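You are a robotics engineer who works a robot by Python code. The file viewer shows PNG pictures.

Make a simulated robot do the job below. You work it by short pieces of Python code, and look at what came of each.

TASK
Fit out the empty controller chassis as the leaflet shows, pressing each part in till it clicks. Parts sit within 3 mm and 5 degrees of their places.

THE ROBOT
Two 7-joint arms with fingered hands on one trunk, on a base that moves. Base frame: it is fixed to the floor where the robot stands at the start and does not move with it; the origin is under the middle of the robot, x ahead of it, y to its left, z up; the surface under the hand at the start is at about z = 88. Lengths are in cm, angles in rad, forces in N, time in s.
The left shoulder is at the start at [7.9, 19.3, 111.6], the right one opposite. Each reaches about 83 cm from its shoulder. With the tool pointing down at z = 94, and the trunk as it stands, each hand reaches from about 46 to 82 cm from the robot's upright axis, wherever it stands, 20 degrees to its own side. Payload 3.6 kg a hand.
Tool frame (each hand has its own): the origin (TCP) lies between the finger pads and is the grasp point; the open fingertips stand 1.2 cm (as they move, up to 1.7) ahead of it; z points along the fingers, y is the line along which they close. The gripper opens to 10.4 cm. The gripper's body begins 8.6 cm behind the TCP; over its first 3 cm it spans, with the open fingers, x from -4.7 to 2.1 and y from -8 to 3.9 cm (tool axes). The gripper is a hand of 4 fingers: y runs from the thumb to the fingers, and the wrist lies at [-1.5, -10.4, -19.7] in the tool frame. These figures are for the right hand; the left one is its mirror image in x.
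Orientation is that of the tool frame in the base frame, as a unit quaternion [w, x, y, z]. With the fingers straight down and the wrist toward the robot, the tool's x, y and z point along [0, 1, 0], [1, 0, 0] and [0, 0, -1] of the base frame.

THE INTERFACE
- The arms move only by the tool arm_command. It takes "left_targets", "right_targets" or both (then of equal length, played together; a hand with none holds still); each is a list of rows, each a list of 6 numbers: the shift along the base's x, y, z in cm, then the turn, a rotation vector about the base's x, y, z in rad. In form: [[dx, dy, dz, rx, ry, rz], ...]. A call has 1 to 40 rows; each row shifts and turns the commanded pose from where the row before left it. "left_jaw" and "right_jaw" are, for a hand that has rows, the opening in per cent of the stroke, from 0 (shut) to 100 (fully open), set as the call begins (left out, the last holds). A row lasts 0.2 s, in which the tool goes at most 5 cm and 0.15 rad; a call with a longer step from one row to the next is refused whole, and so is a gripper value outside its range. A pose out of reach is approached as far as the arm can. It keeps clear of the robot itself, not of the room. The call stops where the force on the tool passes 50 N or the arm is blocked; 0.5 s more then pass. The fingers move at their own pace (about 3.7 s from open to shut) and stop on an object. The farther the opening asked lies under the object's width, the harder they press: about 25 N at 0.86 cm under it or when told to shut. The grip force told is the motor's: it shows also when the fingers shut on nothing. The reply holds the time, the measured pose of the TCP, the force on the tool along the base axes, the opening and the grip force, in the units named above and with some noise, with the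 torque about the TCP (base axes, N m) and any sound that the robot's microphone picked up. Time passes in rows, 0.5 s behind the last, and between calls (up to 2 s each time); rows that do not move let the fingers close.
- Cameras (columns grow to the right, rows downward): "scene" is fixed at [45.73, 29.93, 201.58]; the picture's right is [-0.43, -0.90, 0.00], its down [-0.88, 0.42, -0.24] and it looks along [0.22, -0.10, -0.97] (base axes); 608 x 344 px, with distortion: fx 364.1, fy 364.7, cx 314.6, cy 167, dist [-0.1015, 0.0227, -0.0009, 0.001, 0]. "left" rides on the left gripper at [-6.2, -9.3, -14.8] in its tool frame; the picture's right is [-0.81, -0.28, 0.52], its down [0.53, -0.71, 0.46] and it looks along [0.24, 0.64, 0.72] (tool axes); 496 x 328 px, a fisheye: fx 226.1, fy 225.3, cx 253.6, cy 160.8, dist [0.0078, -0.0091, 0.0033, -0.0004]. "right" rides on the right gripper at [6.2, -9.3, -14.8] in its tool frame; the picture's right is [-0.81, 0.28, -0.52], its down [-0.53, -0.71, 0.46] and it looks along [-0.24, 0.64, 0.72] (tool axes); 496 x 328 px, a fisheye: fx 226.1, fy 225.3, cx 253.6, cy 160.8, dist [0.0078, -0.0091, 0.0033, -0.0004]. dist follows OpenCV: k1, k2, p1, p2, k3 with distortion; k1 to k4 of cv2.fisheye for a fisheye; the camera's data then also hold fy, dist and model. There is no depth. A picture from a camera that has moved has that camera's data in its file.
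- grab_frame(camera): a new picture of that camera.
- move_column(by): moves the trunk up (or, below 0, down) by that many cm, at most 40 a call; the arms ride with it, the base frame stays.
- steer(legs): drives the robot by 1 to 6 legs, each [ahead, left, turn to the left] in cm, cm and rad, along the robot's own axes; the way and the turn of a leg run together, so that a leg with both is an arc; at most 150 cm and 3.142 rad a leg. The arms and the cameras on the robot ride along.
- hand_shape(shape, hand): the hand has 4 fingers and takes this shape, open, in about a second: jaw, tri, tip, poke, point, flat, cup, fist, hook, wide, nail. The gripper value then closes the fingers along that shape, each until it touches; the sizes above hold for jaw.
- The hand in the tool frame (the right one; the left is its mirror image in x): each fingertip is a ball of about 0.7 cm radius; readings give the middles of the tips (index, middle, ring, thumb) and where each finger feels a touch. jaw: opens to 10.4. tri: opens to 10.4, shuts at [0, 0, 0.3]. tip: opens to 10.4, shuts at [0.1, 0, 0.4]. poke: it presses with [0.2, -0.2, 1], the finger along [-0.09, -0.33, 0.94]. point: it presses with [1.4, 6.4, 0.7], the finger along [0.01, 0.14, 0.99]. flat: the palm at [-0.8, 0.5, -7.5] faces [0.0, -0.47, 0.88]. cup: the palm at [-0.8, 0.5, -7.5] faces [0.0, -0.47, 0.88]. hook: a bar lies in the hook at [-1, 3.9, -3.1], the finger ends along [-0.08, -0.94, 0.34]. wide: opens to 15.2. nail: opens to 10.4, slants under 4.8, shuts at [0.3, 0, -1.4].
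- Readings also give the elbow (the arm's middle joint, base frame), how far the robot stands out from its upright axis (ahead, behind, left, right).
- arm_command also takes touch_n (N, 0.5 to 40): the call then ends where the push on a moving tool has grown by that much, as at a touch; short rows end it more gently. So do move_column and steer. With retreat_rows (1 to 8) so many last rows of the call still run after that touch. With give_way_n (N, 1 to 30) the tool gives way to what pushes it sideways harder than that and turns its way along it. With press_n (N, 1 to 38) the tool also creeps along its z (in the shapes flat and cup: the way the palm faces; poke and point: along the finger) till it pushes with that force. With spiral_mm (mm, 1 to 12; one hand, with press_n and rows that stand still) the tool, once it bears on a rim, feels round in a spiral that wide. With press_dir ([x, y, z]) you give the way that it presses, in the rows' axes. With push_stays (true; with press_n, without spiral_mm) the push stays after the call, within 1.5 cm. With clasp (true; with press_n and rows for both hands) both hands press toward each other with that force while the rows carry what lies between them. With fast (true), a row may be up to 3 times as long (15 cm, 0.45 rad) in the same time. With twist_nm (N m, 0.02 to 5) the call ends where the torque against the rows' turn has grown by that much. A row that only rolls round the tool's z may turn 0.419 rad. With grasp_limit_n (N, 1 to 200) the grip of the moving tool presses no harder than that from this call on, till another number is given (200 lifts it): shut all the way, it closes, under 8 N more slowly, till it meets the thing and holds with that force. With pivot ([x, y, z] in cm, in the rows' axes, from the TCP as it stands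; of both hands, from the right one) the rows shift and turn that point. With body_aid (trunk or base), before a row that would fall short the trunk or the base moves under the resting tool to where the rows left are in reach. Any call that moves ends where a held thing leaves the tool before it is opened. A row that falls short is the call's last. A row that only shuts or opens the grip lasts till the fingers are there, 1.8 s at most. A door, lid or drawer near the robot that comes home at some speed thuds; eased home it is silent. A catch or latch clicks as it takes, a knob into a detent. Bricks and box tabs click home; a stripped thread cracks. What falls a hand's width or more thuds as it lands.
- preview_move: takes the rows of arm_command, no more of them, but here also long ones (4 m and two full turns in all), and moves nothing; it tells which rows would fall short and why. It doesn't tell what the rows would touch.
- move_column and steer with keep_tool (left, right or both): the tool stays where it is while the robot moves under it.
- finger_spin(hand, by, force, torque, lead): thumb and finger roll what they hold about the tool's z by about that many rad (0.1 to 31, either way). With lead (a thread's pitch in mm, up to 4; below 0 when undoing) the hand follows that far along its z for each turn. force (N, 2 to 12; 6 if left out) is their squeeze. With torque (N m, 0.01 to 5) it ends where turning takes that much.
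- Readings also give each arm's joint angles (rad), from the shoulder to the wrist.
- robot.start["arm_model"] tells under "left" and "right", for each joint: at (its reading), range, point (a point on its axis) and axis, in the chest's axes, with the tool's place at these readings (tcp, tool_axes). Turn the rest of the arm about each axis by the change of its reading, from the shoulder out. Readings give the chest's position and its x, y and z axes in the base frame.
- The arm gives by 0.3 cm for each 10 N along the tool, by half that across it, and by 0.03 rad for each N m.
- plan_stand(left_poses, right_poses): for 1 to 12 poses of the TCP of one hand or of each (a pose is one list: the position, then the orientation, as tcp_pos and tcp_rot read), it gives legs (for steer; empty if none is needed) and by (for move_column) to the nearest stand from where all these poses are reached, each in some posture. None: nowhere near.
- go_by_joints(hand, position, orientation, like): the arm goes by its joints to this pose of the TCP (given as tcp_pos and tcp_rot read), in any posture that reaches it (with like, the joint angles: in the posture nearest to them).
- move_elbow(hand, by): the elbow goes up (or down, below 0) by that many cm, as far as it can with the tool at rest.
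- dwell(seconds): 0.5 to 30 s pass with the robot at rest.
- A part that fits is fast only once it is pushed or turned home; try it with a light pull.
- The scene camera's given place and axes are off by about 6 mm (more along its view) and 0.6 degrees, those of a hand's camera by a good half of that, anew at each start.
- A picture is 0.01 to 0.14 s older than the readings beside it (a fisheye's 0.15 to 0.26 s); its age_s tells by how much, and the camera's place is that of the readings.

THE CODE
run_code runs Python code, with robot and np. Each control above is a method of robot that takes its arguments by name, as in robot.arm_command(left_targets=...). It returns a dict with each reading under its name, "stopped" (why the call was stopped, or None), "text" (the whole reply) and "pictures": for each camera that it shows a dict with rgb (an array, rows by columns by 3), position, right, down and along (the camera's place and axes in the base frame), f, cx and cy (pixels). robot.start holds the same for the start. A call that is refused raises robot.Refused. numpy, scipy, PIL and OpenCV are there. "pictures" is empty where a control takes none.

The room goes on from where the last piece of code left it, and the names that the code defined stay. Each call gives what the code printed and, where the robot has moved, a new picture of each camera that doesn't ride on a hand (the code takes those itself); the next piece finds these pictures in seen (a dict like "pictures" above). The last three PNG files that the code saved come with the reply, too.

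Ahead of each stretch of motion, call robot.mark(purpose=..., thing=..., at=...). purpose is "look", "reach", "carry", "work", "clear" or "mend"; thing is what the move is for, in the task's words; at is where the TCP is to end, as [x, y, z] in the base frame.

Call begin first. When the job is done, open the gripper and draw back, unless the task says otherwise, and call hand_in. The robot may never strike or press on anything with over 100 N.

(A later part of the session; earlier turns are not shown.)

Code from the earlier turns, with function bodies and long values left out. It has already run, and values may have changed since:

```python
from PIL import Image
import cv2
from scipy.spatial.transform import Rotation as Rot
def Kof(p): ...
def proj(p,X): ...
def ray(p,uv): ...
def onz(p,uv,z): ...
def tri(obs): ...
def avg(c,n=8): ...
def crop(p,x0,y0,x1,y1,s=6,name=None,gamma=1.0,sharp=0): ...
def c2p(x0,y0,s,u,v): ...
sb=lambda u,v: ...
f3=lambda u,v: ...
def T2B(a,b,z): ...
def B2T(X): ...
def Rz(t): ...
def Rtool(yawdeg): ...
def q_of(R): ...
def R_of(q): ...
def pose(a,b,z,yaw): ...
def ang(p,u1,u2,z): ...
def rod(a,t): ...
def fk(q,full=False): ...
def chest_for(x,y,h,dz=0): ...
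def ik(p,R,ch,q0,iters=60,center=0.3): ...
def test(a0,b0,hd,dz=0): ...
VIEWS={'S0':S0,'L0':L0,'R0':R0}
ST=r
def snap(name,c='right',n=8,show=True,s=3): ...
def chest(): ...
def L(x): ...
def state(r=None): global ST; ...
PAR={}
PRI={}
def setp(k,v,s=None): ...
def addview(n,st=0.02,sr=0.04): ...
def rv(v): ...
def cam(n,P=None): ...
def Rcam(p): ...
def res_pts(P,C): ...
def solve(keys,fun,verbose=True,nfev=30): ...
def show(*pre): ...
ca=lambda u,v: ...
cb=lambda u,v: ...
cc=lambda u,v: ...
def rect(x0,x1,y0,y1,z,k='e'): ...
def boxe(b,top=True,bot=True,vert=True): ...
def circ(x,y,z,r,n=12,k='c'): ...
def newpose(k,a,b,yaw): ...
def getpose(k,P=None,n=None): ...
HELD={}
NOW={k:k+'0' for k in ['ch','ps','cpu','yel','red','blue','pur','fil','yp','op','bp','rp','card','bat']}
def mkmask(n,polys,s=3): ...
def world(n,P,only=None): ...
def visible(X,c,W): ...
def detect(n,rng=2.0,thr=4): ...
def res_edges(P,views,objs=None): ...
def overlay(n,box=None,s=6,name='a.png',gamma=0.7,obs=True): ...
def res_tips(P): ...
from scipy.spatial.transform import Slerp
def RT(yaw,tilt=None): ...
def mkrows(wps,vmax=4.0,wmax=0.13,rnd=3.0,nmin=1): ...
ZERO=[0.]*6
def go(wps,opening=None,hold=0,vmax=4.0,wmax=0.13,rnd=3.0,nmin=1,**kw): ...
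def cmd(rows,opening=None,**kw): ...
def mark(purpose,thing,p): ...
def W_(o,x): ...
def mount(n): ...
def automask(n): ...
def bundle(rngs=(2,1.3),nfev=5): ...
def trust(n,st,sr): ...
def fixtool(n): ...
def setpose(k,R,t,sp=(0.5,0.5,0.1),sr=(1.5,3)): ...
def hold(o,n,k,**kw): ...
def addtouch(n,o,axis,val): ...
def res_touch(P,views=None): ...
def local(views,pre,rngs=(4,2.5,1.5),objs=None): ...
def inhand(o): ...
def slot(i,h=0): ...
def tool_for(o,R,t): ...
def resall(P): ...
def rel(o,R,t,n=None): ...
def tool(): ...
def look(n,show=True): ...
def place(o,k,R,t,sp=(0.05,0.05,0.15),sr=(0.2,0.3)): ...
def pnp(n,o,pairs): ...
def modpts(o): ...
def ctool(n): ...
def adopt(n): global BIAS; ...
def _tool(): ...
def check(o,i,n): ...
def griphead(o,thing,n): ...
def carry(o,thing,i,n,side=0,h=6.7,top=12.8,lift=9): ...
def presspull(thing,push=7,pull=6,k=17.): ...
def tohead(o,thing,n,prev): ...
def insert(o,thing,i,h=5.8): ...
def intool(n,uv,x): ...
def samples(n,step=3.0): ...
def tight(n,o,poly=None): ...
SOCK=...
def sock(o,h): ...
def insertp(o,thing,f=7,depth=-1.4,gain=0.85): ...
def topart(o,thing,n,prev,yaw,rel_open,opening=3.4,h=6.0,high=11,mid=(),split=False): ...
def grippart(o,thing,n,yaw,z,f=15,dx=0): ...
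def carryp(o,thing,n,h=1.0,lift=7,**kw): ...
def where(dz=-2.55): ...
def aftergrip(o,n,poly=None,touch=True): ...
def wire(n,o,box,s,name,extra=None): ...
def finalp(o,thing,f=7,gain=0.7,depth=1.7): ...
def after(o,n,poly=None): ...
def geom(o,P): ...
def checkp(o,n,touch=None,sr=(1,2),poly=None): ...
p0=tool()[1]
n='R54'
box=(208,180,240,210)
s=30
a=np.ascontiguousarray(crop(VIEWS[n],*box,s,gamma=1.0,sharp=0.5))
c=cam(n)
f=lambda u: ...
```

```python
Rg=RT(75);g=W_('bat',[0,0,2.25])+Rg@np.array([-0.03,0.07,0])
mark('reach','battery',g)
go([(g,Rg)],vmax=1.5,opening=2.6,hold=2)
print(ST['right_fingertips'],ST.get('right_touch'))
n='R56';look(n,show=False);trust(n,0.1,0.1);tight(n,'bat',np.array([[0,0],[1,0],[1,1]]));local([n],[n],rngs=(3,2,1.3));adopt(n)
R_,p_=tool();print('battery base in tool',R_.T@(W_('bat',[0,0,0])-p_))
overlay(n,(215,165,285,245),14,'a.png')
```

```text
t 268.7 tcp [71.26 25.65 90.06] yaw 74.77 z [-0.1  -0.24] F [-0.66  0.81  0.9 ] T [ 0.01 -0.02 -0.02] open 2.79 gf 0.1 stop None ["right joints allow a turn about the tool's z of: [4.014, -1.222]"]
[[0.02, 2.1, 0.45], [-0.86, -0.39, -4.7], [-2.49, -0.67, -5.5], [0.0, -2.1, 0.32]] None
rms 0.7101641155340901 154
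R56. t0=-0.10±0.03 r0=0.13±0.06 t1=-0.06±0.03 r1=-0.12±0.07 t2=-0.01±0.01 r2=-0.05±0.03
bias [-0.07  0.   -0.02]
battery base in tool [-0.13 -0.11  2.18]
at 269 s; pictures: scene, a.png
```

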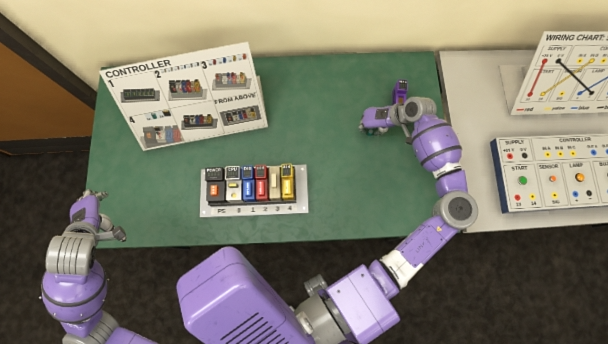

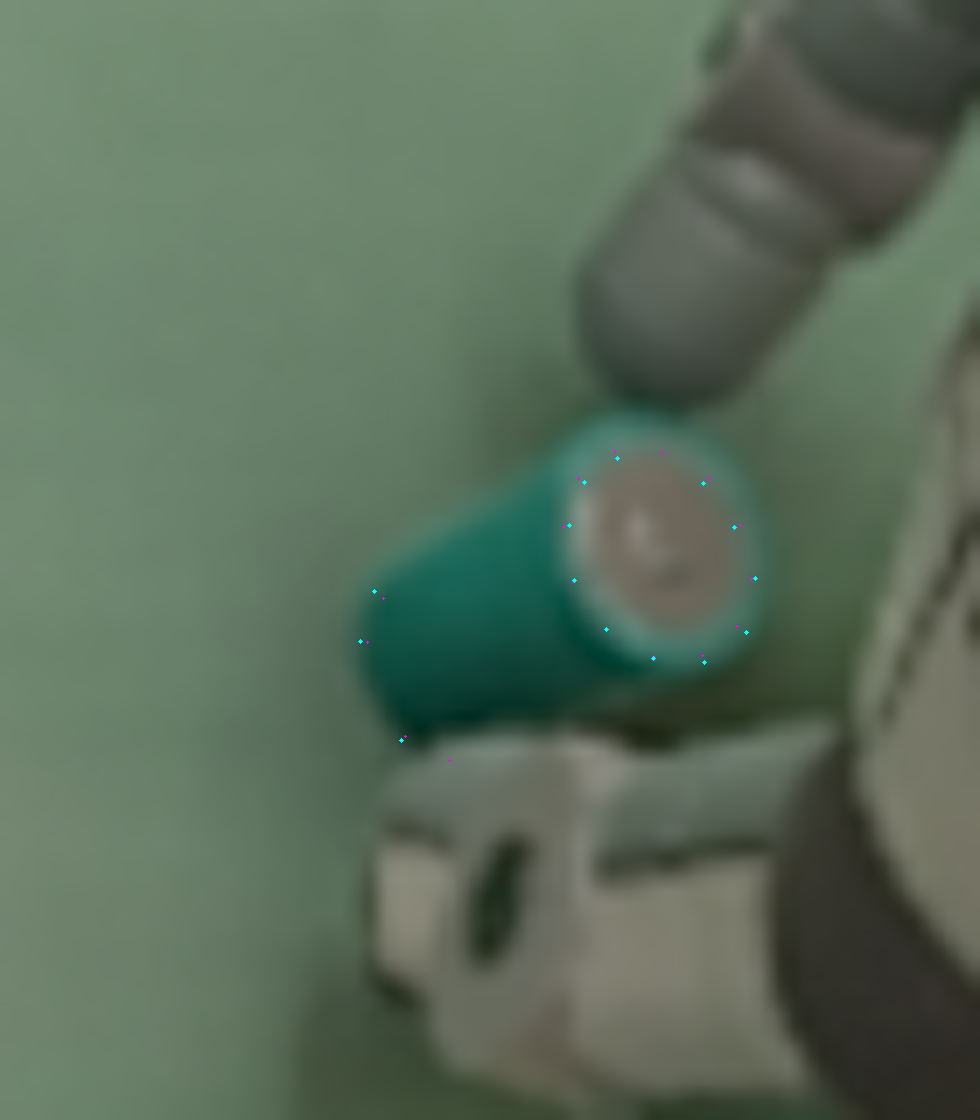

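```python
from scipy.optimize import least_squares
from scipy.ndimage import gaussian_filter
def rays(n,box,S=4):
    c=cam(n);x0,y0,x1,y1=box
    u,v=np.meshgrid(x0+(np.arange((x1-x0)*S)+0.5)/S-0.5,y0+(np.arange((y1-y0)*S)+0.5)/S-0.5)
    x=(u-c['cx'])/c['f'];y=(v-c['cy'])/c['fy'];td=np.hypot(x,y);th=td.copy();k=c['dist']
    for _ in range(8): th=td/(1+k[0]*th**2+k[1]*th**4+k[2]*th**6+k[3]*th**8)
    d=np.stack([np.sin(th)*x/td,np.sin(th)*y/td,np.cos(th)],-1)@c['R']
    return c['position'],d
def sg(x,w=0.02): return 1/(1+np.exp(np.clip(-x/w*2,-40,40)))
def batbasis(o,d,R,t,r,H,rc):
    o=R.T@(o-t);d=d@R
    s1=(H-o[2])/d[...,2];s0=(0-o[2])/d[...,2]
    P1=o[:2]+s1[...,None]*d[...,:2];P0=o[:2]+s0[...,None]*d[...,:2]
    e=P0-P1;lam=np.clip(-(P1*e).sum(-1)/(e*e).sum(-1),0,1);dm=np.linalg.norm(P1+lam[...,None]*e,axis=-1)
    r1=np.linalg.norm(P1,axis=-1);allm=sg(r-dm);top=sg(r-r1);cap=sg(rc-r1);side=np.clip(allm-top,0,1)
    off=np.clip((P1[...,0]*e[...,1]-P1[...,1]*e[...,0])/np.linalg.norm(e,axis=-1)/r,-1,1)
    return allm,[side,side*off,side*off**2,side*off**3,side*lam,top-cap,(top-cap)*P1[...,0],(top-cap)*P1[...,1],cap,cap*P1[...,0],cap*P1[...,1],sg(0.22-r1)]
def ds(a,s,S=4):
    a=gaussian_filter(a,s*S);return a.reshape(a.shape[0]//S,S,a.shape[1]//S,S).mean((1,3))
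def batres(n,box,m,od,R,t,r,H,rc,s,sc,bg=None,ret=False):
    allm,B=batbasis(*od,R,t,r,H,rc);h,w=allm.shape;yy,xx=np.mgrid[-1:1:h*1j,-1:1:w*1j]
    B=B+[(1-allm)*q for q in ([1,xx,yy,xx*xx,xx*yy,yy*yy]+(bg or []))]
    Y=cv2.cvtColor(np.clip(VIEWS[n]['rgb'],0,255).astype(np.float32)/255,cv2.COLOR_RGB2YCrCb)[box[1]:box[3],box[0]:box[2]]*255;out=[];im=[]
    A0=np.stack([ds(b,s) for b in B],-1);A1=np.stack([gaussian_filter(A0[...,i],sc) for i in range(len(B))],-1)
    for ch,A in ((0,A0),(1,A1),(2,A1)):
        c=np.linalg.lstsq(A[m],Y[...,ch][m],rcond=1e-6)[0];out.append(A[m]@c-Y[...,ch][m]);im.append(A@c)
    if ret: return np.clip(cv2.cvtColor((np.stack(im,-1)/255).astype(np.float32),cv2.COLOR_YCrCb2RGB)*255,0,255)*m[...,None]
    return np.concatenate(out)
def polymask(box,polys):
    m=np.ones((328,496),np.uint8)
    for p in polys: cv2.fillPoly(m,[np.round(np.array(p)-0.5).astype(np.int32)],0)
    return m[box[1]:box[3],box[0]:box[2]]>0
px=lambda pts,x0,y0,s:np.array(pts,float)/s+[x0,y0]
D={'R55':((219,198,253,228),[px([(500,880),(560,770),(680,765),(800,800),(800,1000),(500,1000)],190,150,11)]),
   'R56':((236,190,274,222),[px([(360,800),(420,720),(600,710),(850,700),(850,900),(360,900)],215,165,14),px([(560,300),(590,400),(660,415),(740,415),(850,280)],215,165,14)])}
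DD={}
for n,(box,pl) in D.items():
    od=rays(n,box);a_,_=batbasis(*od,np.eye(3),W_('bat',[0,0,0]),0.7,2.3,0.5)
    m=polymask(box,pl)&(cv2.dilate((ds(a_,0.1)>0.5).astype(np.uint8),np.ones((7,7),np.uint8))>0);DD[n]=(box,m,od)
t0=W_('bat',[0,0,0])
def F(x): return np.concatenate([batres(n,*DD[n],np.eye(3),t0+[x[2*i],x[2*i+1],0],*x[4:]) for i,n in enumerate(DD)])
s_=least_squares(F,[0,0,0,0,0.7,2.3,0.5,0.5,1.0],diff_step=None,x_scale=0.05,max_nfev=30);BX=s_.x;print(BX.round(3),np.sqrt(np.mean(s_.fun**2)))
ims=[]
for i,n in enumerate(DD):
    box=DD[n][0];im=batres(n,*DD[n],np.eye(3),t0+[BX[2*i],BX[2*i+1],0],*BX[4:],ret=True)
    ims.append(cv2.resize(np.hstack([VIEWS[n]['rgb'][box[1]:box[3],box[0]:box[2]],im]).astype(np.uint8),(1200,520),interpolation=cv2.INTER_NEAREST))
Image.fromarray(np.vstack(ims)).save('a.png')
R_,p_=tool();print('battery base in tool',R_.T@(t0+[BX[2],BX[3],0]-p_))
```

```text
[ 0.02  0.01 -0.03  0.05  0.72  2.33  0.61  0.63  1.31] 2.25426966840431
battery base in tool [-0.09 -0.07  2.18]
at 269 s; pictures: a.png
```

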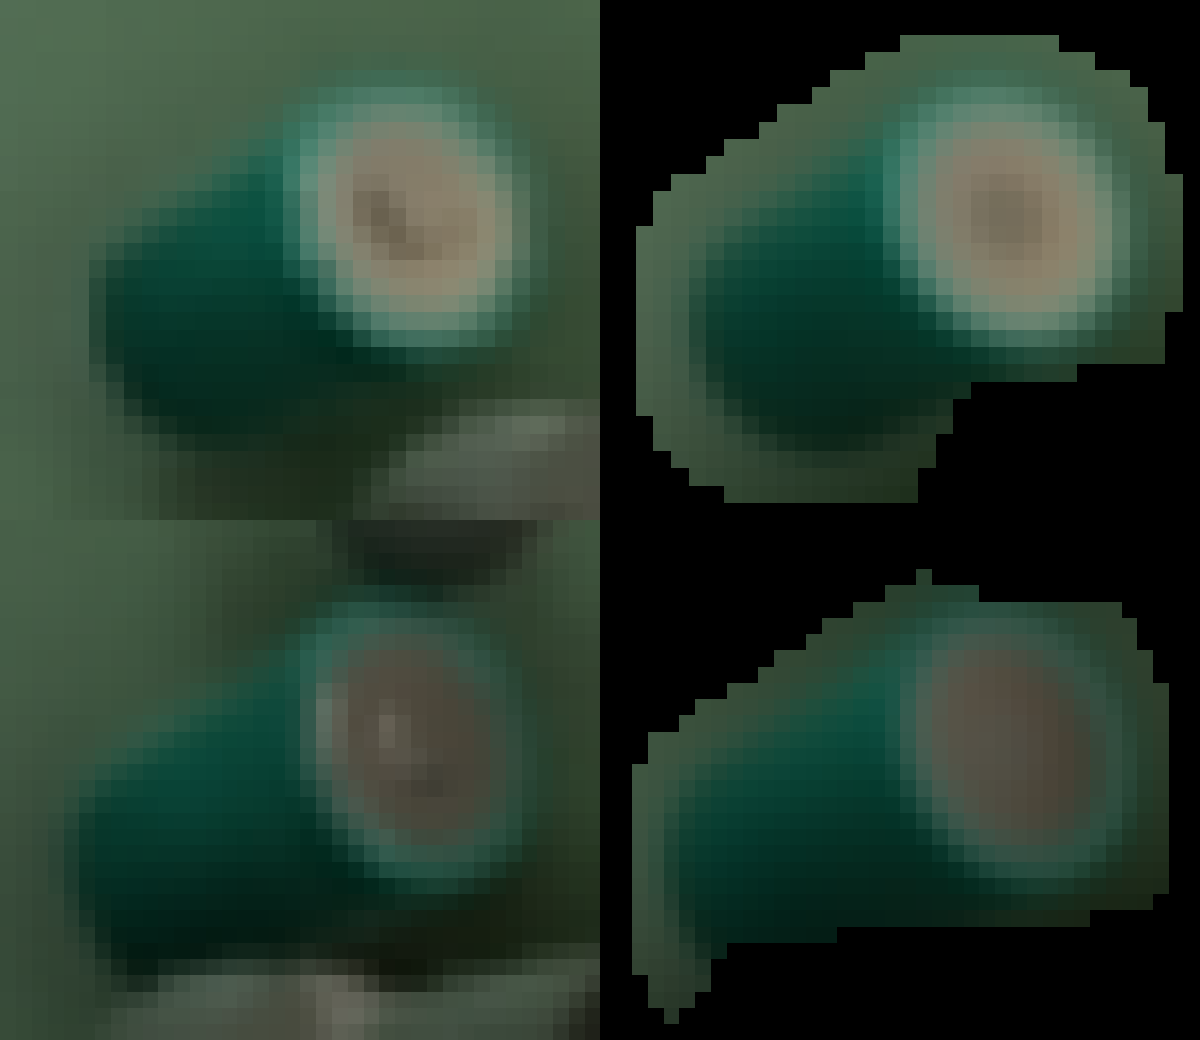

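```python
PAR['bat0.a']+=BX[2];PAR['bat0.b']+=BX[3]
R_,p_=tool();d=R_@np.array([-0.08,-0.03,-0.1])
mark('reach','battery',p_+d)
cmd([list(d)+[0,0,0]]+[ZERO]*6,opening=0,grasp_limit_n=12)
print(ST['right_fingertips'],ST.get('right_touch'),ST.get('right_mean force'))
n='R57';look(n,show=False);trust(n,0.08,0.08);local([n],[n],rngs=(3,2,1.3),objs=[x for x in NOW if x!='bat']);adopt(n)
def batwire(n,R,t,box,s,name,hole=False):
    a=np.ascontiguousarray(crop(VIEWS[n],*box,s,gamma=0.7,sharp=0.5));b=a.copy();c=cam(n)
    f=lambda u:tuple(np.round(((u-np.array(box[:2]))+0.5)*s-0.5).astype(int).tolist())
    tt=np.linspace(0,2*np.pi,50);C=np.c_[np.cos(tt),np.sin(tt),0*tt]
    Ls=[((C*r+[0,0,h])@R.T+t,(255,0,255)) for r,h in ((0.72,0),(0.72,2.33),(0.61,2.33))]
    if hole: Ls.append((C*0.79+sock('bat',0)[1],(0,255,255)))
    for P,col in Ls:
        u=proj(c,P)
        for i in range(49): cv2.line(b,f(u[i]),f(u[i+1]),col,1)
    Image.fromarray(np.hstack([a,b])).save(name)
batwire(n,np.eye(3),W_('bat',[0,0,0]),(225,175,285,235),14,'a.png')
R_,p_=tool();print('battery base in tool',R_.T@(W_('bat',[0,0,0])-p_))
```

```text
t 270.6 tcp [71.17 25.47 90.27] yaw 74.77 z [-0.1  -0.24] F [ 0.01 -0.54 -0.3 ] T [-0.01 -0.03 -0.01] open 1.34 gf 12.3 stop None ["right joints allow a turn about the tool's z of: [4.014, -1.222]"]
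[[0.22, 1.09, 0.25], [-0.94, -0.31, -5.46], [-2.47, -0.66, -6.22], [0.02, -1.32, 0.13]] [[0.1, 0.74, 0.31], None, None, [-0.01, -0.77, 0.2]] [-0.06, 0.16, 0.35]
rms 0.6262482692445939 143
R57. t0=-0.08±0.03 r0=0.02±0.06 t1=-0.04±0.03 r1=0.02±0.06 t2=-0.01±0.02 r2=0.01±0.03
bias [-0.09  0.02 -0.02]
battery base in tool [-0.01  0.06  2.3 ]
at 271 s; pictures: scene, a.png
```

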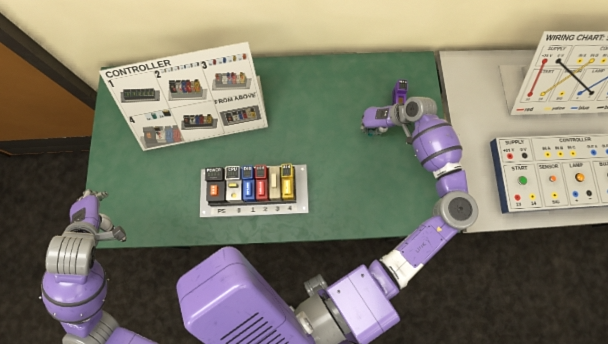

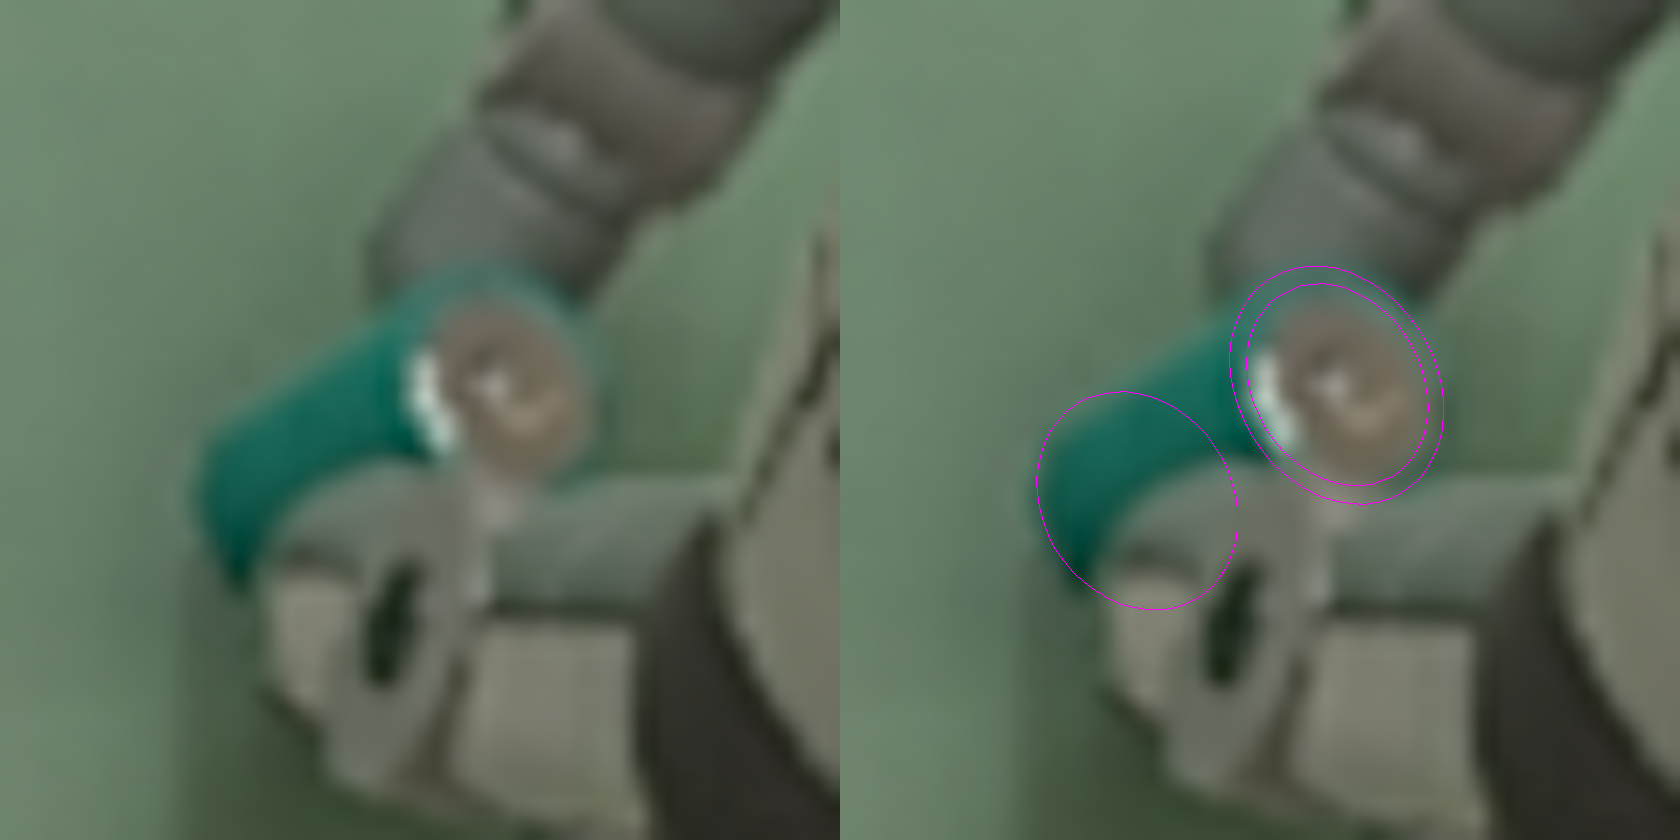

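```python
o='bat';n='R57'
R_,p_=tool();tb=p_+R_@np.array([0.01,0.0,2.3]);PAR['bat0.a'],PAR['bat0.b']=tb[:2]
hold(o,n,'batH',sp=(0.3,0.3,0.04),sr=(0.3,0.1));print(inhand(o))
PAR['D.btr']=0.72
h=0.9;p0=tool()[1];pT,Rg=tool_for(o,*sock(o,h));pU=pT+[0,0,5.0-h];p1=p0+[0,0,8]
pm=p1*0.65+pU*0.35;pm[2]=pU[2]+0.5
Rm=Slerp([0,1],Rot.from_matrix([tool()[0],Rg]))(0.45).as_matrix()
wps=[(p1,None),(pm,Rm),(pU,Rg),(pT,Rg)];print(pm,pU,pT,Rg)
tx=robot.preview_move(right_targets=mkrows(wps,rnd=1.5))['text'];assert tx.startswith('every row is in reach'),tx
mark('carry','battery',pT)
go(wps,hold=3,rnd=1.5)
print(ST['right_fingertips'],ST.get('right_touch'),ST.get('right_mean force'))
bpoly=px([(250,600),(270,520),(340,465),(430,450),(520,490),(720,470),(760,840),(330,760)],225,175,14)
n='R58';look(n,show=False);tight(n,o,bpoly);trust(n,0.12,0.12);local([n],[n],rngs=(3,2,1.3),objs=[x for x in NOW if x!=o]);adopt(n)
rel(o,*sock(o,0));batwire(n,*getpose(NOW[o],n=n),(220,175,280,240),14,'a.png',True);overlay(n,(150,120,350,300),6,'b.png')
```

```text
(array([[-1.,  0.,  0.],
       [ 0.,  1., -0.],
       [-0., -0., -1.]]), array([0.01, 0.  , 2.3 ]))
[ 64.17  40.41 103.83] [ 51.15  68.1  103.33] [51.15 68.1  99.23] [[-1.    0.01 -0.  ]
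 [ 0.01  1.   -0.  ]
 [ 0.   -0.   -1.  ]]
t 274.9 tcp [51.32 68.07 99.19] yaw 89.96 z [ 0.02 -0.11] F [ 0.6  -1.16  0.2 ] T [-0.01 -0.01  0.02] open 1.34 gf 11.9 stop None ["right joints allow a turn about the tool's z of: [3.316, -2.967]"]
[[0.22, 1.09, 0.25], [-0.92, -0.16, -5.86], [-2.46, -0.47, -6.46], [0.19, -1.36, 0.25]] [[0.21, 0.68, 0.33], None, None, [0.18, -0.86, 0.25]] [0.16, -0.17, -0.17]
rms 0.5963249263516779 451
R58. t0=0.08±0.02 r0=-0.10±0.06 t1=0.07±0.02 r1=-0.07±0.04 t2=-0.00±0.01 r2=-0.22±0.04
bias [ 0.09 -0.01  0.02]
offset [ 0.13 -0.03  0.86] rot [0.07 0.23 0.26]
at 275 s; pictures: scene, a.png, b.png
```

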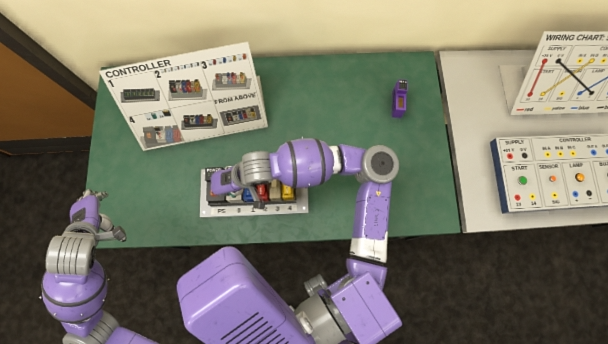

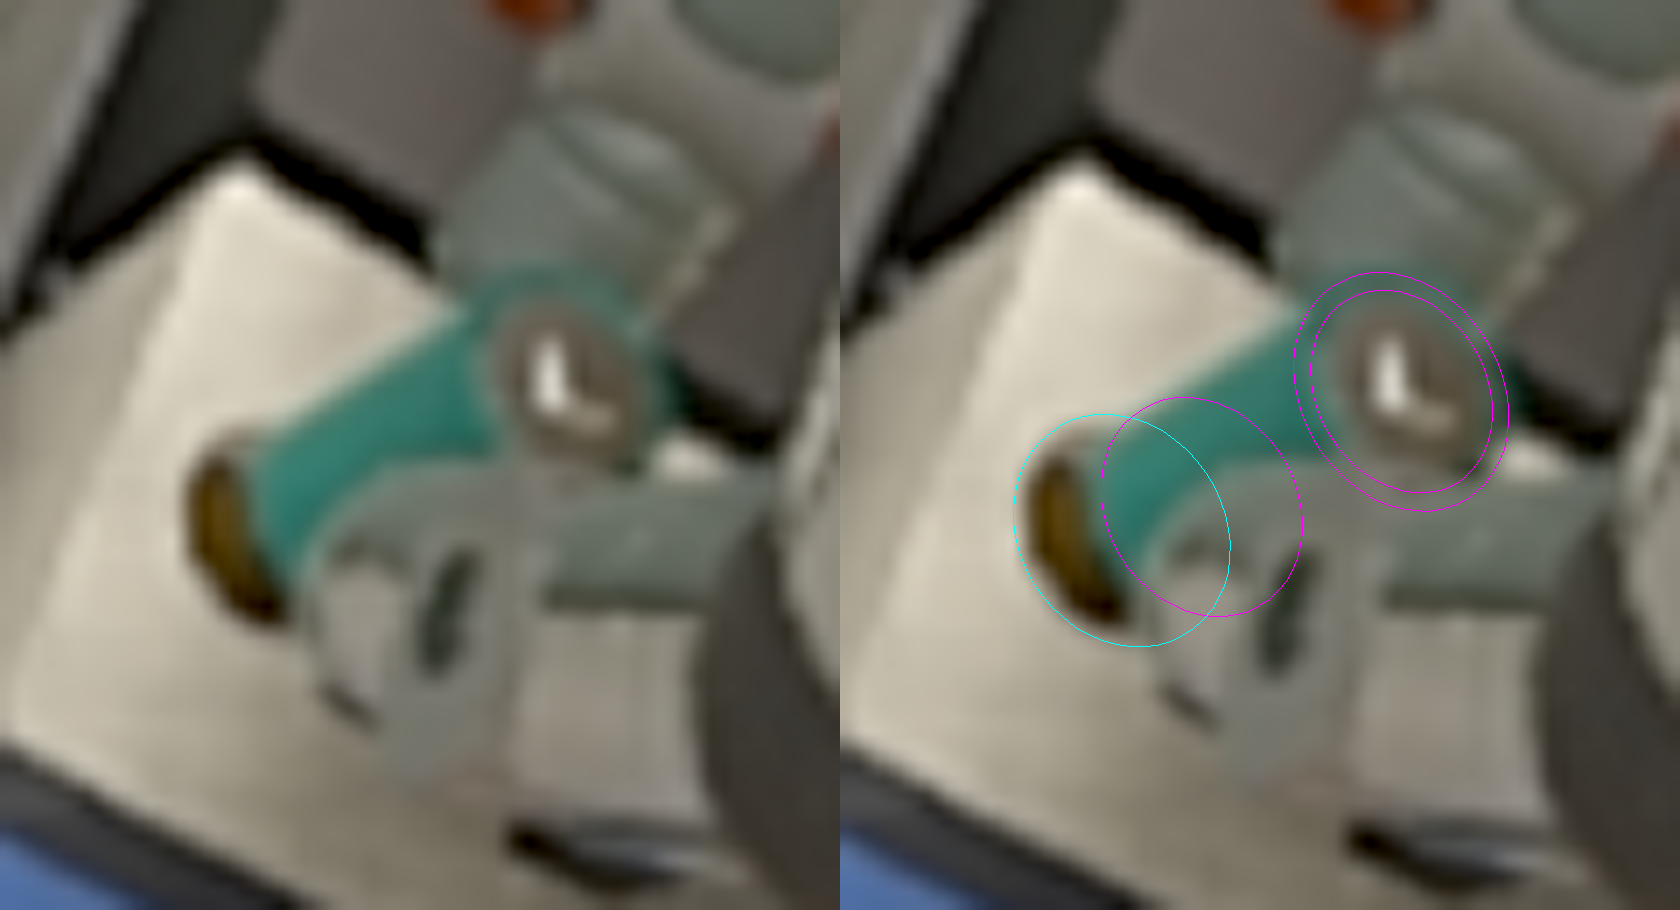

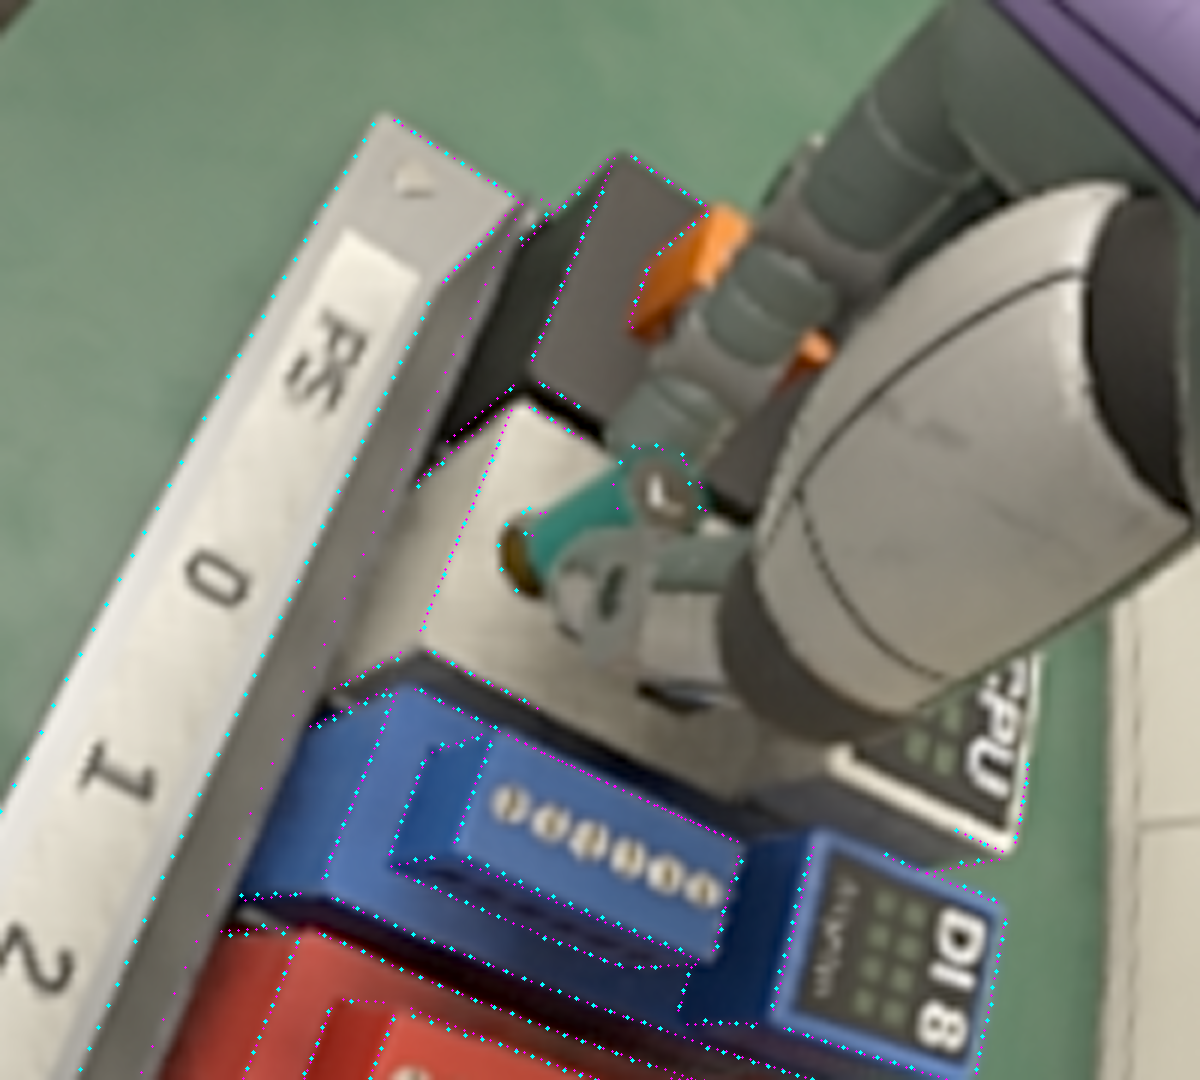

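```python
def batfit(n,poly,box=(232,188,274,222),chs=(1,),prior=(0.3,0.3,0.03,3,3),showname='a.png'):
    R,t=getpose(NOW['bat'],n=n);Rt,pt=VIEWS[n]['tool'];od=rays(n,box)
    mm=np.ones((328*4,496*4),np.uint8);cv2.fillPoly(mm,[np.round(np.array(poly)*4-0.5).astype(np.int32)],0);vis=mm[box[1]*4:box[3]*4,box[0]*4:box[2]*4].astype(float)
    Y=cv2.cvtColor(np.clip(VIEWS[n]['rgb'],0,255).astype(np.float32)/255,cv2.COLOR_RGB2YCrCb)[box[1]:box[3],box[0]:box[2]]*255
    a_,_=batbasis(*od,R,t,0.72,2.33,0.61);m=(cv2.dilate((ds(a_,0.1)>0.5).astype(np.uint8),np.ones((5,5),np.uint8))>0)&(ds(vis,0.8)>0.8)
    def ps(x):
        R2=rv(Rt@np.radians([x[3],x[4],0]))@R;c=t+R@[0,0,2.0]+Rt@x[:3];return R2,c-R2@[0,0,2.0]
    def F(x,ret=False):
        allm,B=batbasis(*od,*ps(x),0.72,2.33,0.61);h,w=allm.shape;yy,xx=np.mgrid[-1:1:h*1j,-1:1:w*1j]
        B=[B[i]*vis for i in (0,1,2,4,5,8)]+[(1-allm)*vis*q for q in (1,xx,yy)]+[1-vis]
        A=np.stack([ds(b,1.45) for b in B],-1);c=np.linalg.lstsq(A[m],Y[...,1][m],rcond=1e-6)[0]
        if ret: return A@c
        return np.r_[(A[m]@c-Y[...,1][m])/3,x/np.array(prior)]
    s=least_squares(F,np.zeros(5),x_scale=[.05,.05,.05,1,1]);sd=np.sqrt(np.diag(np.linalg.inv(s.jac.T@s.jac)))
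    print(n,s.x.round(3),sd.round(3),'rms',3*np.sqrt(np.mean(s.fun**2)))
    im=np.hstack([Y[...,1]*m,F(s.x,True)*m]);Image.fromarray(cv2.resize(np.clip((im-85)*4,0,255).astype(np.uint8),None,fx=14,fy=14,interpolation=cv2.INTER_NEAREST)).save(showname)
    R2,t2=ps(s.x);print('base in tool',Rt.T@(t2-pt),'grip pt',Rt.T@(t2+R2@[0,0,2.]-pt));return R2,t2
p57=px([(255,600),(272,525),(320,480),(380,460),(450,460),(480,485),(540,485),(720,475),(760,840),(330,760)],225,175,14)
p58=px([(295,610),(310,540),(360,485),(420,463),(520,465),(580,475),(660,475),(770,470),(800,900),(380,790)],220,175,14)
batfit('R57',p57,showname='b.png');Rb,tb=batfit('R58',p58);print('to hole',tb-sock('bat',0)[1])
```

```text
R57 [-0.08  0.04 -0.02  0.69  0.45] [0.01 0.02 0.03 0.63 0.49] rms 1.0834103232400687
base in tool [-0.05  0.02  2.29] grip pt [-0.06  0.04  0.29]
R58 [-0.01  0.   -0.02  4.62  1.9 ] [0.01 0.02 0.03 0.4  0.34] rms 1.3280101189633013
base in tool [ 0.07 -0.16  2.28] grip pt [ 0.01 -0.    0.29]
to hole [ 0.07 -0.19  0.88]
at 275 s; pictures: b.png, a.png
```

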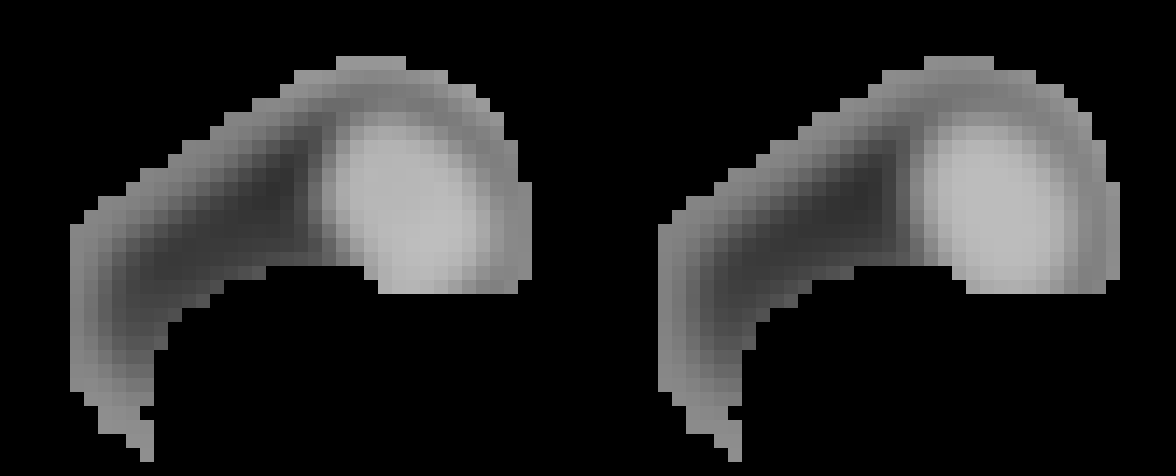

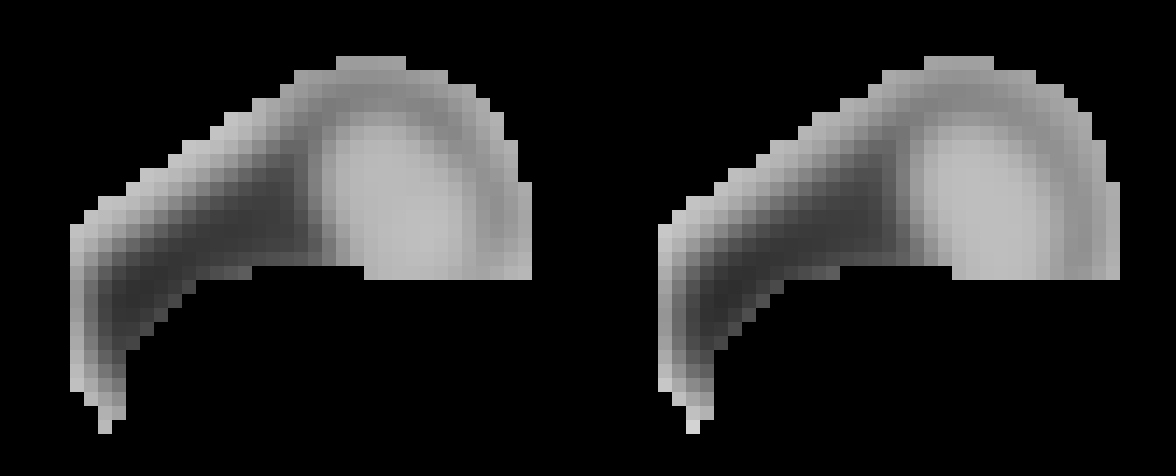

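```python
n='R58';box=(229,190,258,223);R,t=getpose(NOW['bat'],n=n);Rt,pt=VIEWS[n]['tool'];od=rays(n,box);hc=sock('bat',0)[1]
Pw=od[0][:2]+((hc[2]-od[0][2])/od[1][...,2])[...,None]*od[1][...,:2]-hc[:2]
reg=px([(140,470),(200,380),(400,300),(440,370),(330,450),(280,540),(262,660),(190,640),(140,560)],220,175,14)
m=~polymask(box,[reg])
for gam in (1.0,1.5,2.2):
  for rb in (0.72,):
    Y=(cv2.cvtColor(np.clip(VIEWS[n]['rgb'],0,255).astype(np.float32)/255,cv2.COLOR_RGB2YCrCb)[box[1]:box[3],box[0]:box[2],0])**gam*255
    def ps(x):
        R2=rv(Rt@np.radians([x[2],x[3],0]))@R;c=t+R@[0,0,2.0]+Rt@[x[0],x[1],0];return R2,c-R2@[0,0,2.0]
    def F(x,ret=False):
        allm,B=batbasis(*od,*ps(x),rb,2.33,0.61);h,w=allm.shape;yy,xx=np.mgrid[-1:1:h*1j,-1:1:w*1j]
        H=sg(x[6]-np.linalg.norm(Pw-x[4:6],axis=-1))
        B=[allm]+[B[i] for i in (1,2,4)]+[(1-allm)*(1-H)*q for q in (1,xx,yy,xx*yy,xx*xx,yy*yy)]+[(1-allm)*H*q for q in (1,yy,yy*yy,yy**3)]
        A=np.stack([ds(b,x[7])*(1+x[8])-x[8]*ds(b,1.6) for b in B],-1);c=np.linalg.lstsq(A[m],Y[m],rcond=1e-6)[0]
        if ret: return A@c
        return np.r_[(A[m]@c-Y[m])/5,(x[:7]-[0,0,0,0,0,0,0.76])/[.03,.03,4,4,.05,.05,.05]]
    s=least_squares(F,[0,0,0,0,0,0,0.76,0.7,0.2],x_scale=[.05,.05,1,1,.05,.05,.05,.1,.1]);sd=np.sqrt(np.diag(np.linalg.inv(s.jac.T@s.jac)))
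    print(gam,rb,s.x.round(3),sd.round(2),'rms',5*np.sqrt(np.mean(s.fun**2)),'to hole',ps(s.x)[1]-hc-[*s.x[4:6],0])
im=np.hstack([Y*m,F(s.x,True)*m]);Image.fromarray(cv2.resize((np.clip(im/255,0,1)**(1/gam)*255).astype(np.uint8),None,fx=16,fy=16,interpolation=cv2.INTER_NEAREST)).save('a.png')
```

```text
1.0 0.72 [-0.03 -0.02  2.81  2.4   0.01  0.02  0.75  0.8   0.33] [0.02 0.02 1.11 0.76 0.01 0.01 0.01 0.07 0.22] rms 4.159141003465193 to hole [ 0.07 -0.17  0.86]
1.5 0.72 [-0.02 -0.02  2.39  2.16  0.02  0.01  0.77  0.71  0.23] [0.02 0.03 1.17 0.78 0.01 0.01 0.01 0.06 0.17] rms 4.191504890420462 to hole [ 0.06 -0.14  0.86]
2.2 0.72 [-0.01 -0.01  1.25  1.57  0.02 -0.    0.78  0.63  0.18] [0.02 0.03 1.48 0.95 0.01 0.01 0.01 0.06 0.15] rms 4.059725086814025 to hole [ 0.08 -0.09  0.86]
at 275 s; pictures: a.png
```

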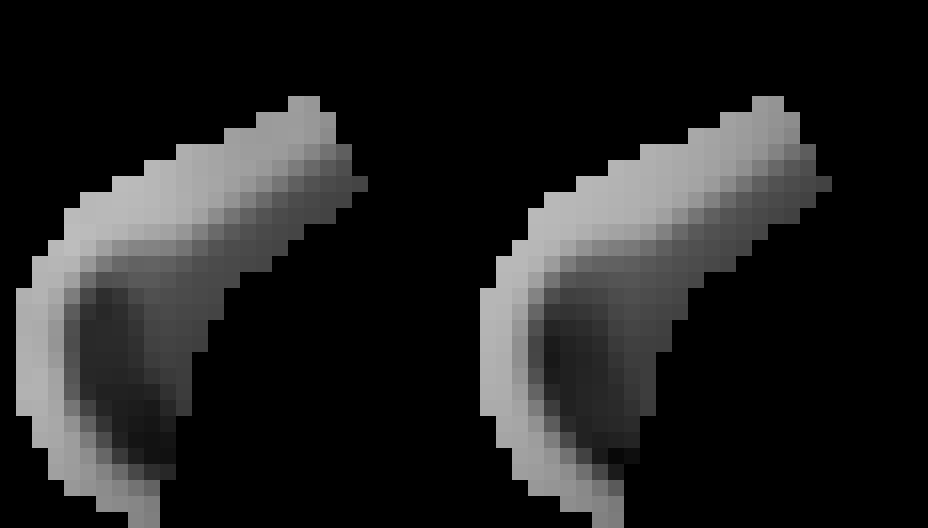

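```python
R2,t2=ps(s.x);setpose('batH2',R2,t2);HELD['batH2']=VIEWS['R58']['tool'];NOW['bat']='batH2';VIEWS['R58']['objs']['bat']='batH2'
mark('work','battery',tool()[1]-[0,0,1.65])
cmd([[-0.07,0.09,-0.15,0,0,0]]+[[0,0,-0.25,0,0,0]]*2+[[0,0,-0.12,0,0,0]]*9,touch_n=3.5);rel('bat',*sock('bat',0));print(ST['right_fingertips'],ST.get('right_touch'))
n='R59';o='bat';look(n,show=False);tight(n,o,bpoly);trust(n,0.12,0.12);local([n],[n],rngs=(3,2,1.3),objs=[x for x in NOW if x!=o]);adopt(n)
rel(o,*sock(o,0));batwire(n,*getpose(NOW[o],n=n),(220,175,280,240),14,'a.png',True)
```

```text
t 277.7 tcp [51.19 68.41 98.01] yaw 89.96 z [ 0.02 -0.11] F [-0.42 -0.29 -0.6 ] T [ 0.   -0.03 -0.03] open 1.34 gf 12.0 stop stopped in row 11 (right hand): the force on the tool changed by as much as was asked; the commanded pose now lies on the row's line, as far along as the tool got ["right joints allow a turn about the tool's z of: [3.316, -2.967]", "stopped in row 11 (right hand): the force on the tool changed by as much as was asked; the commanded pose now lies on the row's line, as far along as the tool got"]
offset [ 0.1   0.24 -0.29] rot [-1.29  1.44  0.25]
[[0.22, 1.09, 0.25], [-0.92, -0.16, -5.86], [-2.46, -0.47, -6.46], [0.19, -1.36, 0.25]] [[0.22, 0.71, 0.3], None, None, [0.21, -0.7, 0.26]]
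rms 0.6430311536162081 456
R59. t0=0.09±0.01 r0=-0.08±0.05 t1=-0.00±0.02 r1=0.13±0.04 t2=0.11±0.01 r2=-0.12±0.04
bias [ 0.05  0.11 -0.05]
offset [ 0.06  0.06 -0.38] rot [-1.23  1.82  0.29]
at 278 s; pictures: scene, a.png
```

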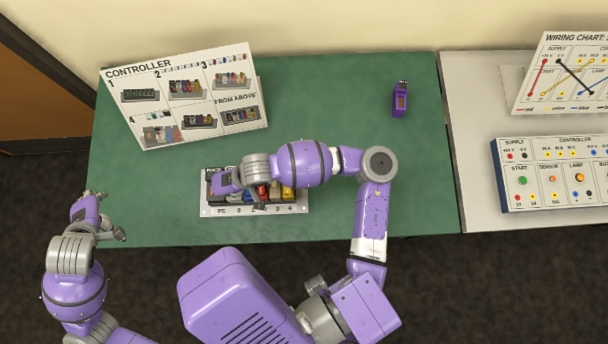

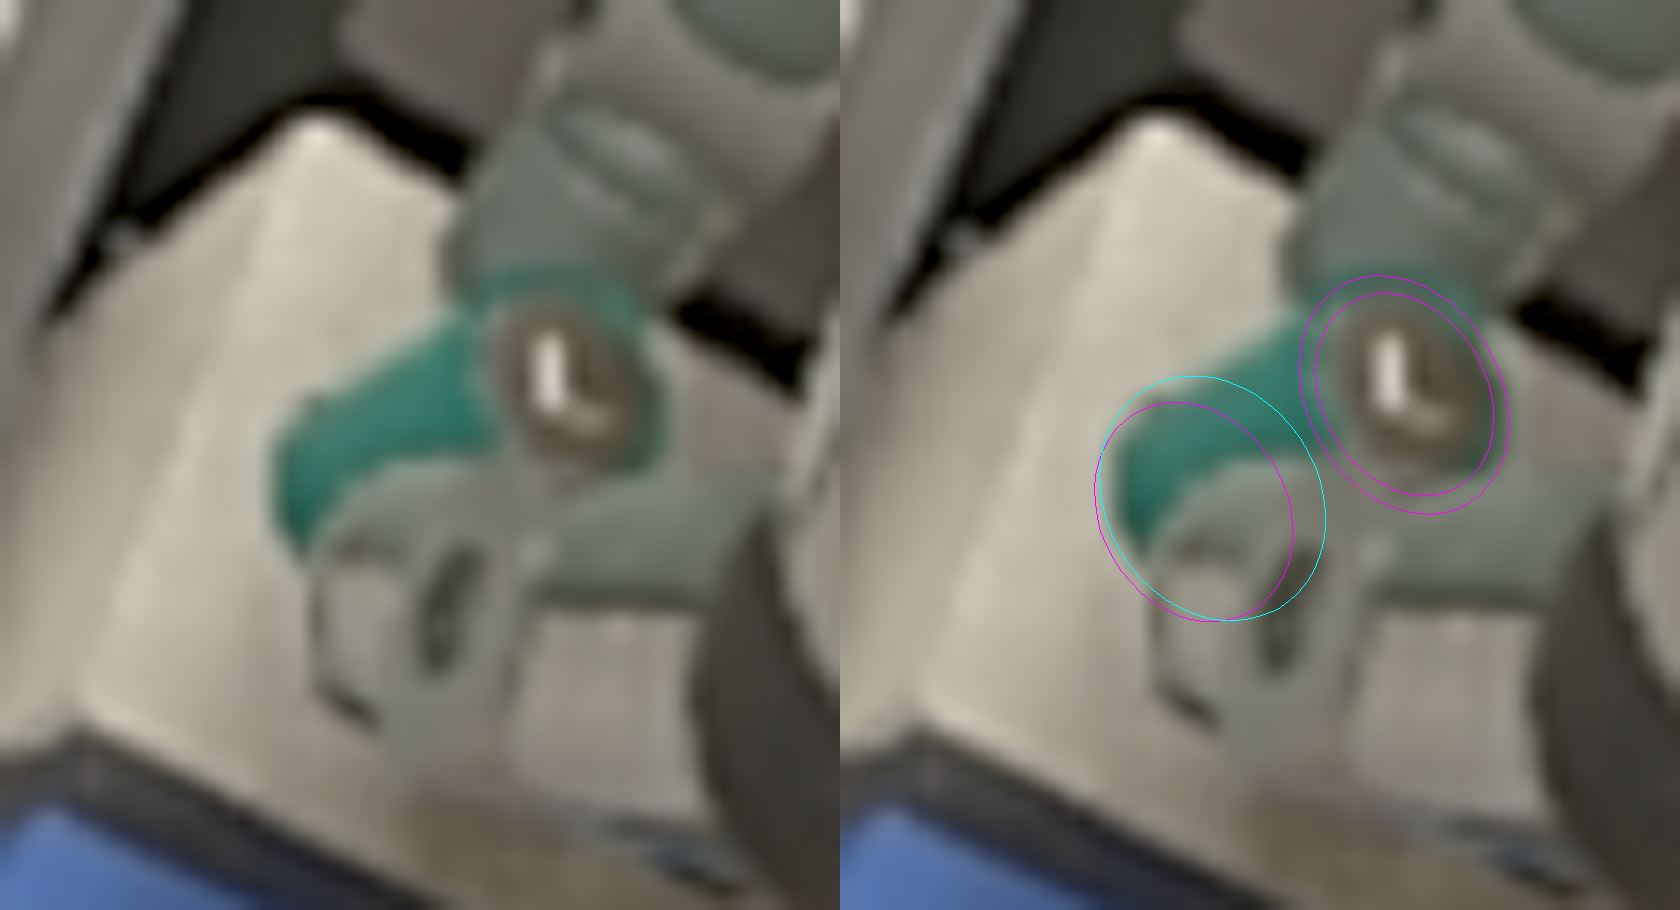

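```python
mark('work','battery',tool()[1]-[0,0,0.45])
cmd([[0,0,-0.15,0,0,0]]*5+[ZERO]*2,opening=0,grasp_limit_n=18,touch_n=10);rel('bat',*sock('bat',0));print(ST['right_fingertips'],ST.get('right_touch'),ST.get('right_mean force'))
def batlook(n):
    o='bat';look(n,show=False);tight(n,o,bpoly);trust(n,0.12,0.12);local([n],[n],rngs=(3,2,1.3),objs=[x for x in NOW if x!=o]);adopt(n)
    rel(o,*sock(o,0));batwire(n,*getpose(NOW[o],n=n),(220,175,280,240),14,'a.png',True)
batlook('R60')
```

```text
t 279.3 tcp [51.31 68.35 97.43] yaw 89.85 z [-0.13  0.09] F [ 0.56 -0.31  5.6 ] T [-0.01 -0.01 -0.04] open 1.11 gf 18.1 stop None ["right joints allow a turn about the tool's z of: [3.316, -2.967]", 'heard: snap']
offset [ 0.17  0.3  -0.94] rot [-1.09  1.6   0.15]
[[0.29, 1.17, 0.53], [-0.92, -0.16, -5.86], [-2.46, -0.47, -6.46], [0.13, -1.18, 0.16]] [[0.19, 0.69, 0.39], None, None, [0.17, -0.68, 0.16]] [0.17, 0.08, 6.15]
rms 0.6387670132007726 455
R60. t0=0.01±0.01 r0=-0.11±0.05 t1=0.07±0.02 r1=0.12±0.04 t2=-0.08±0.01 r2=-0.16±0.04
bias [-0.02 -0.08  0.02]
offset [ 0.02  0.06 -0.8 ] rot [-0.88  1.77  0.22]
at 279 s; pictures: scene, a.png
```

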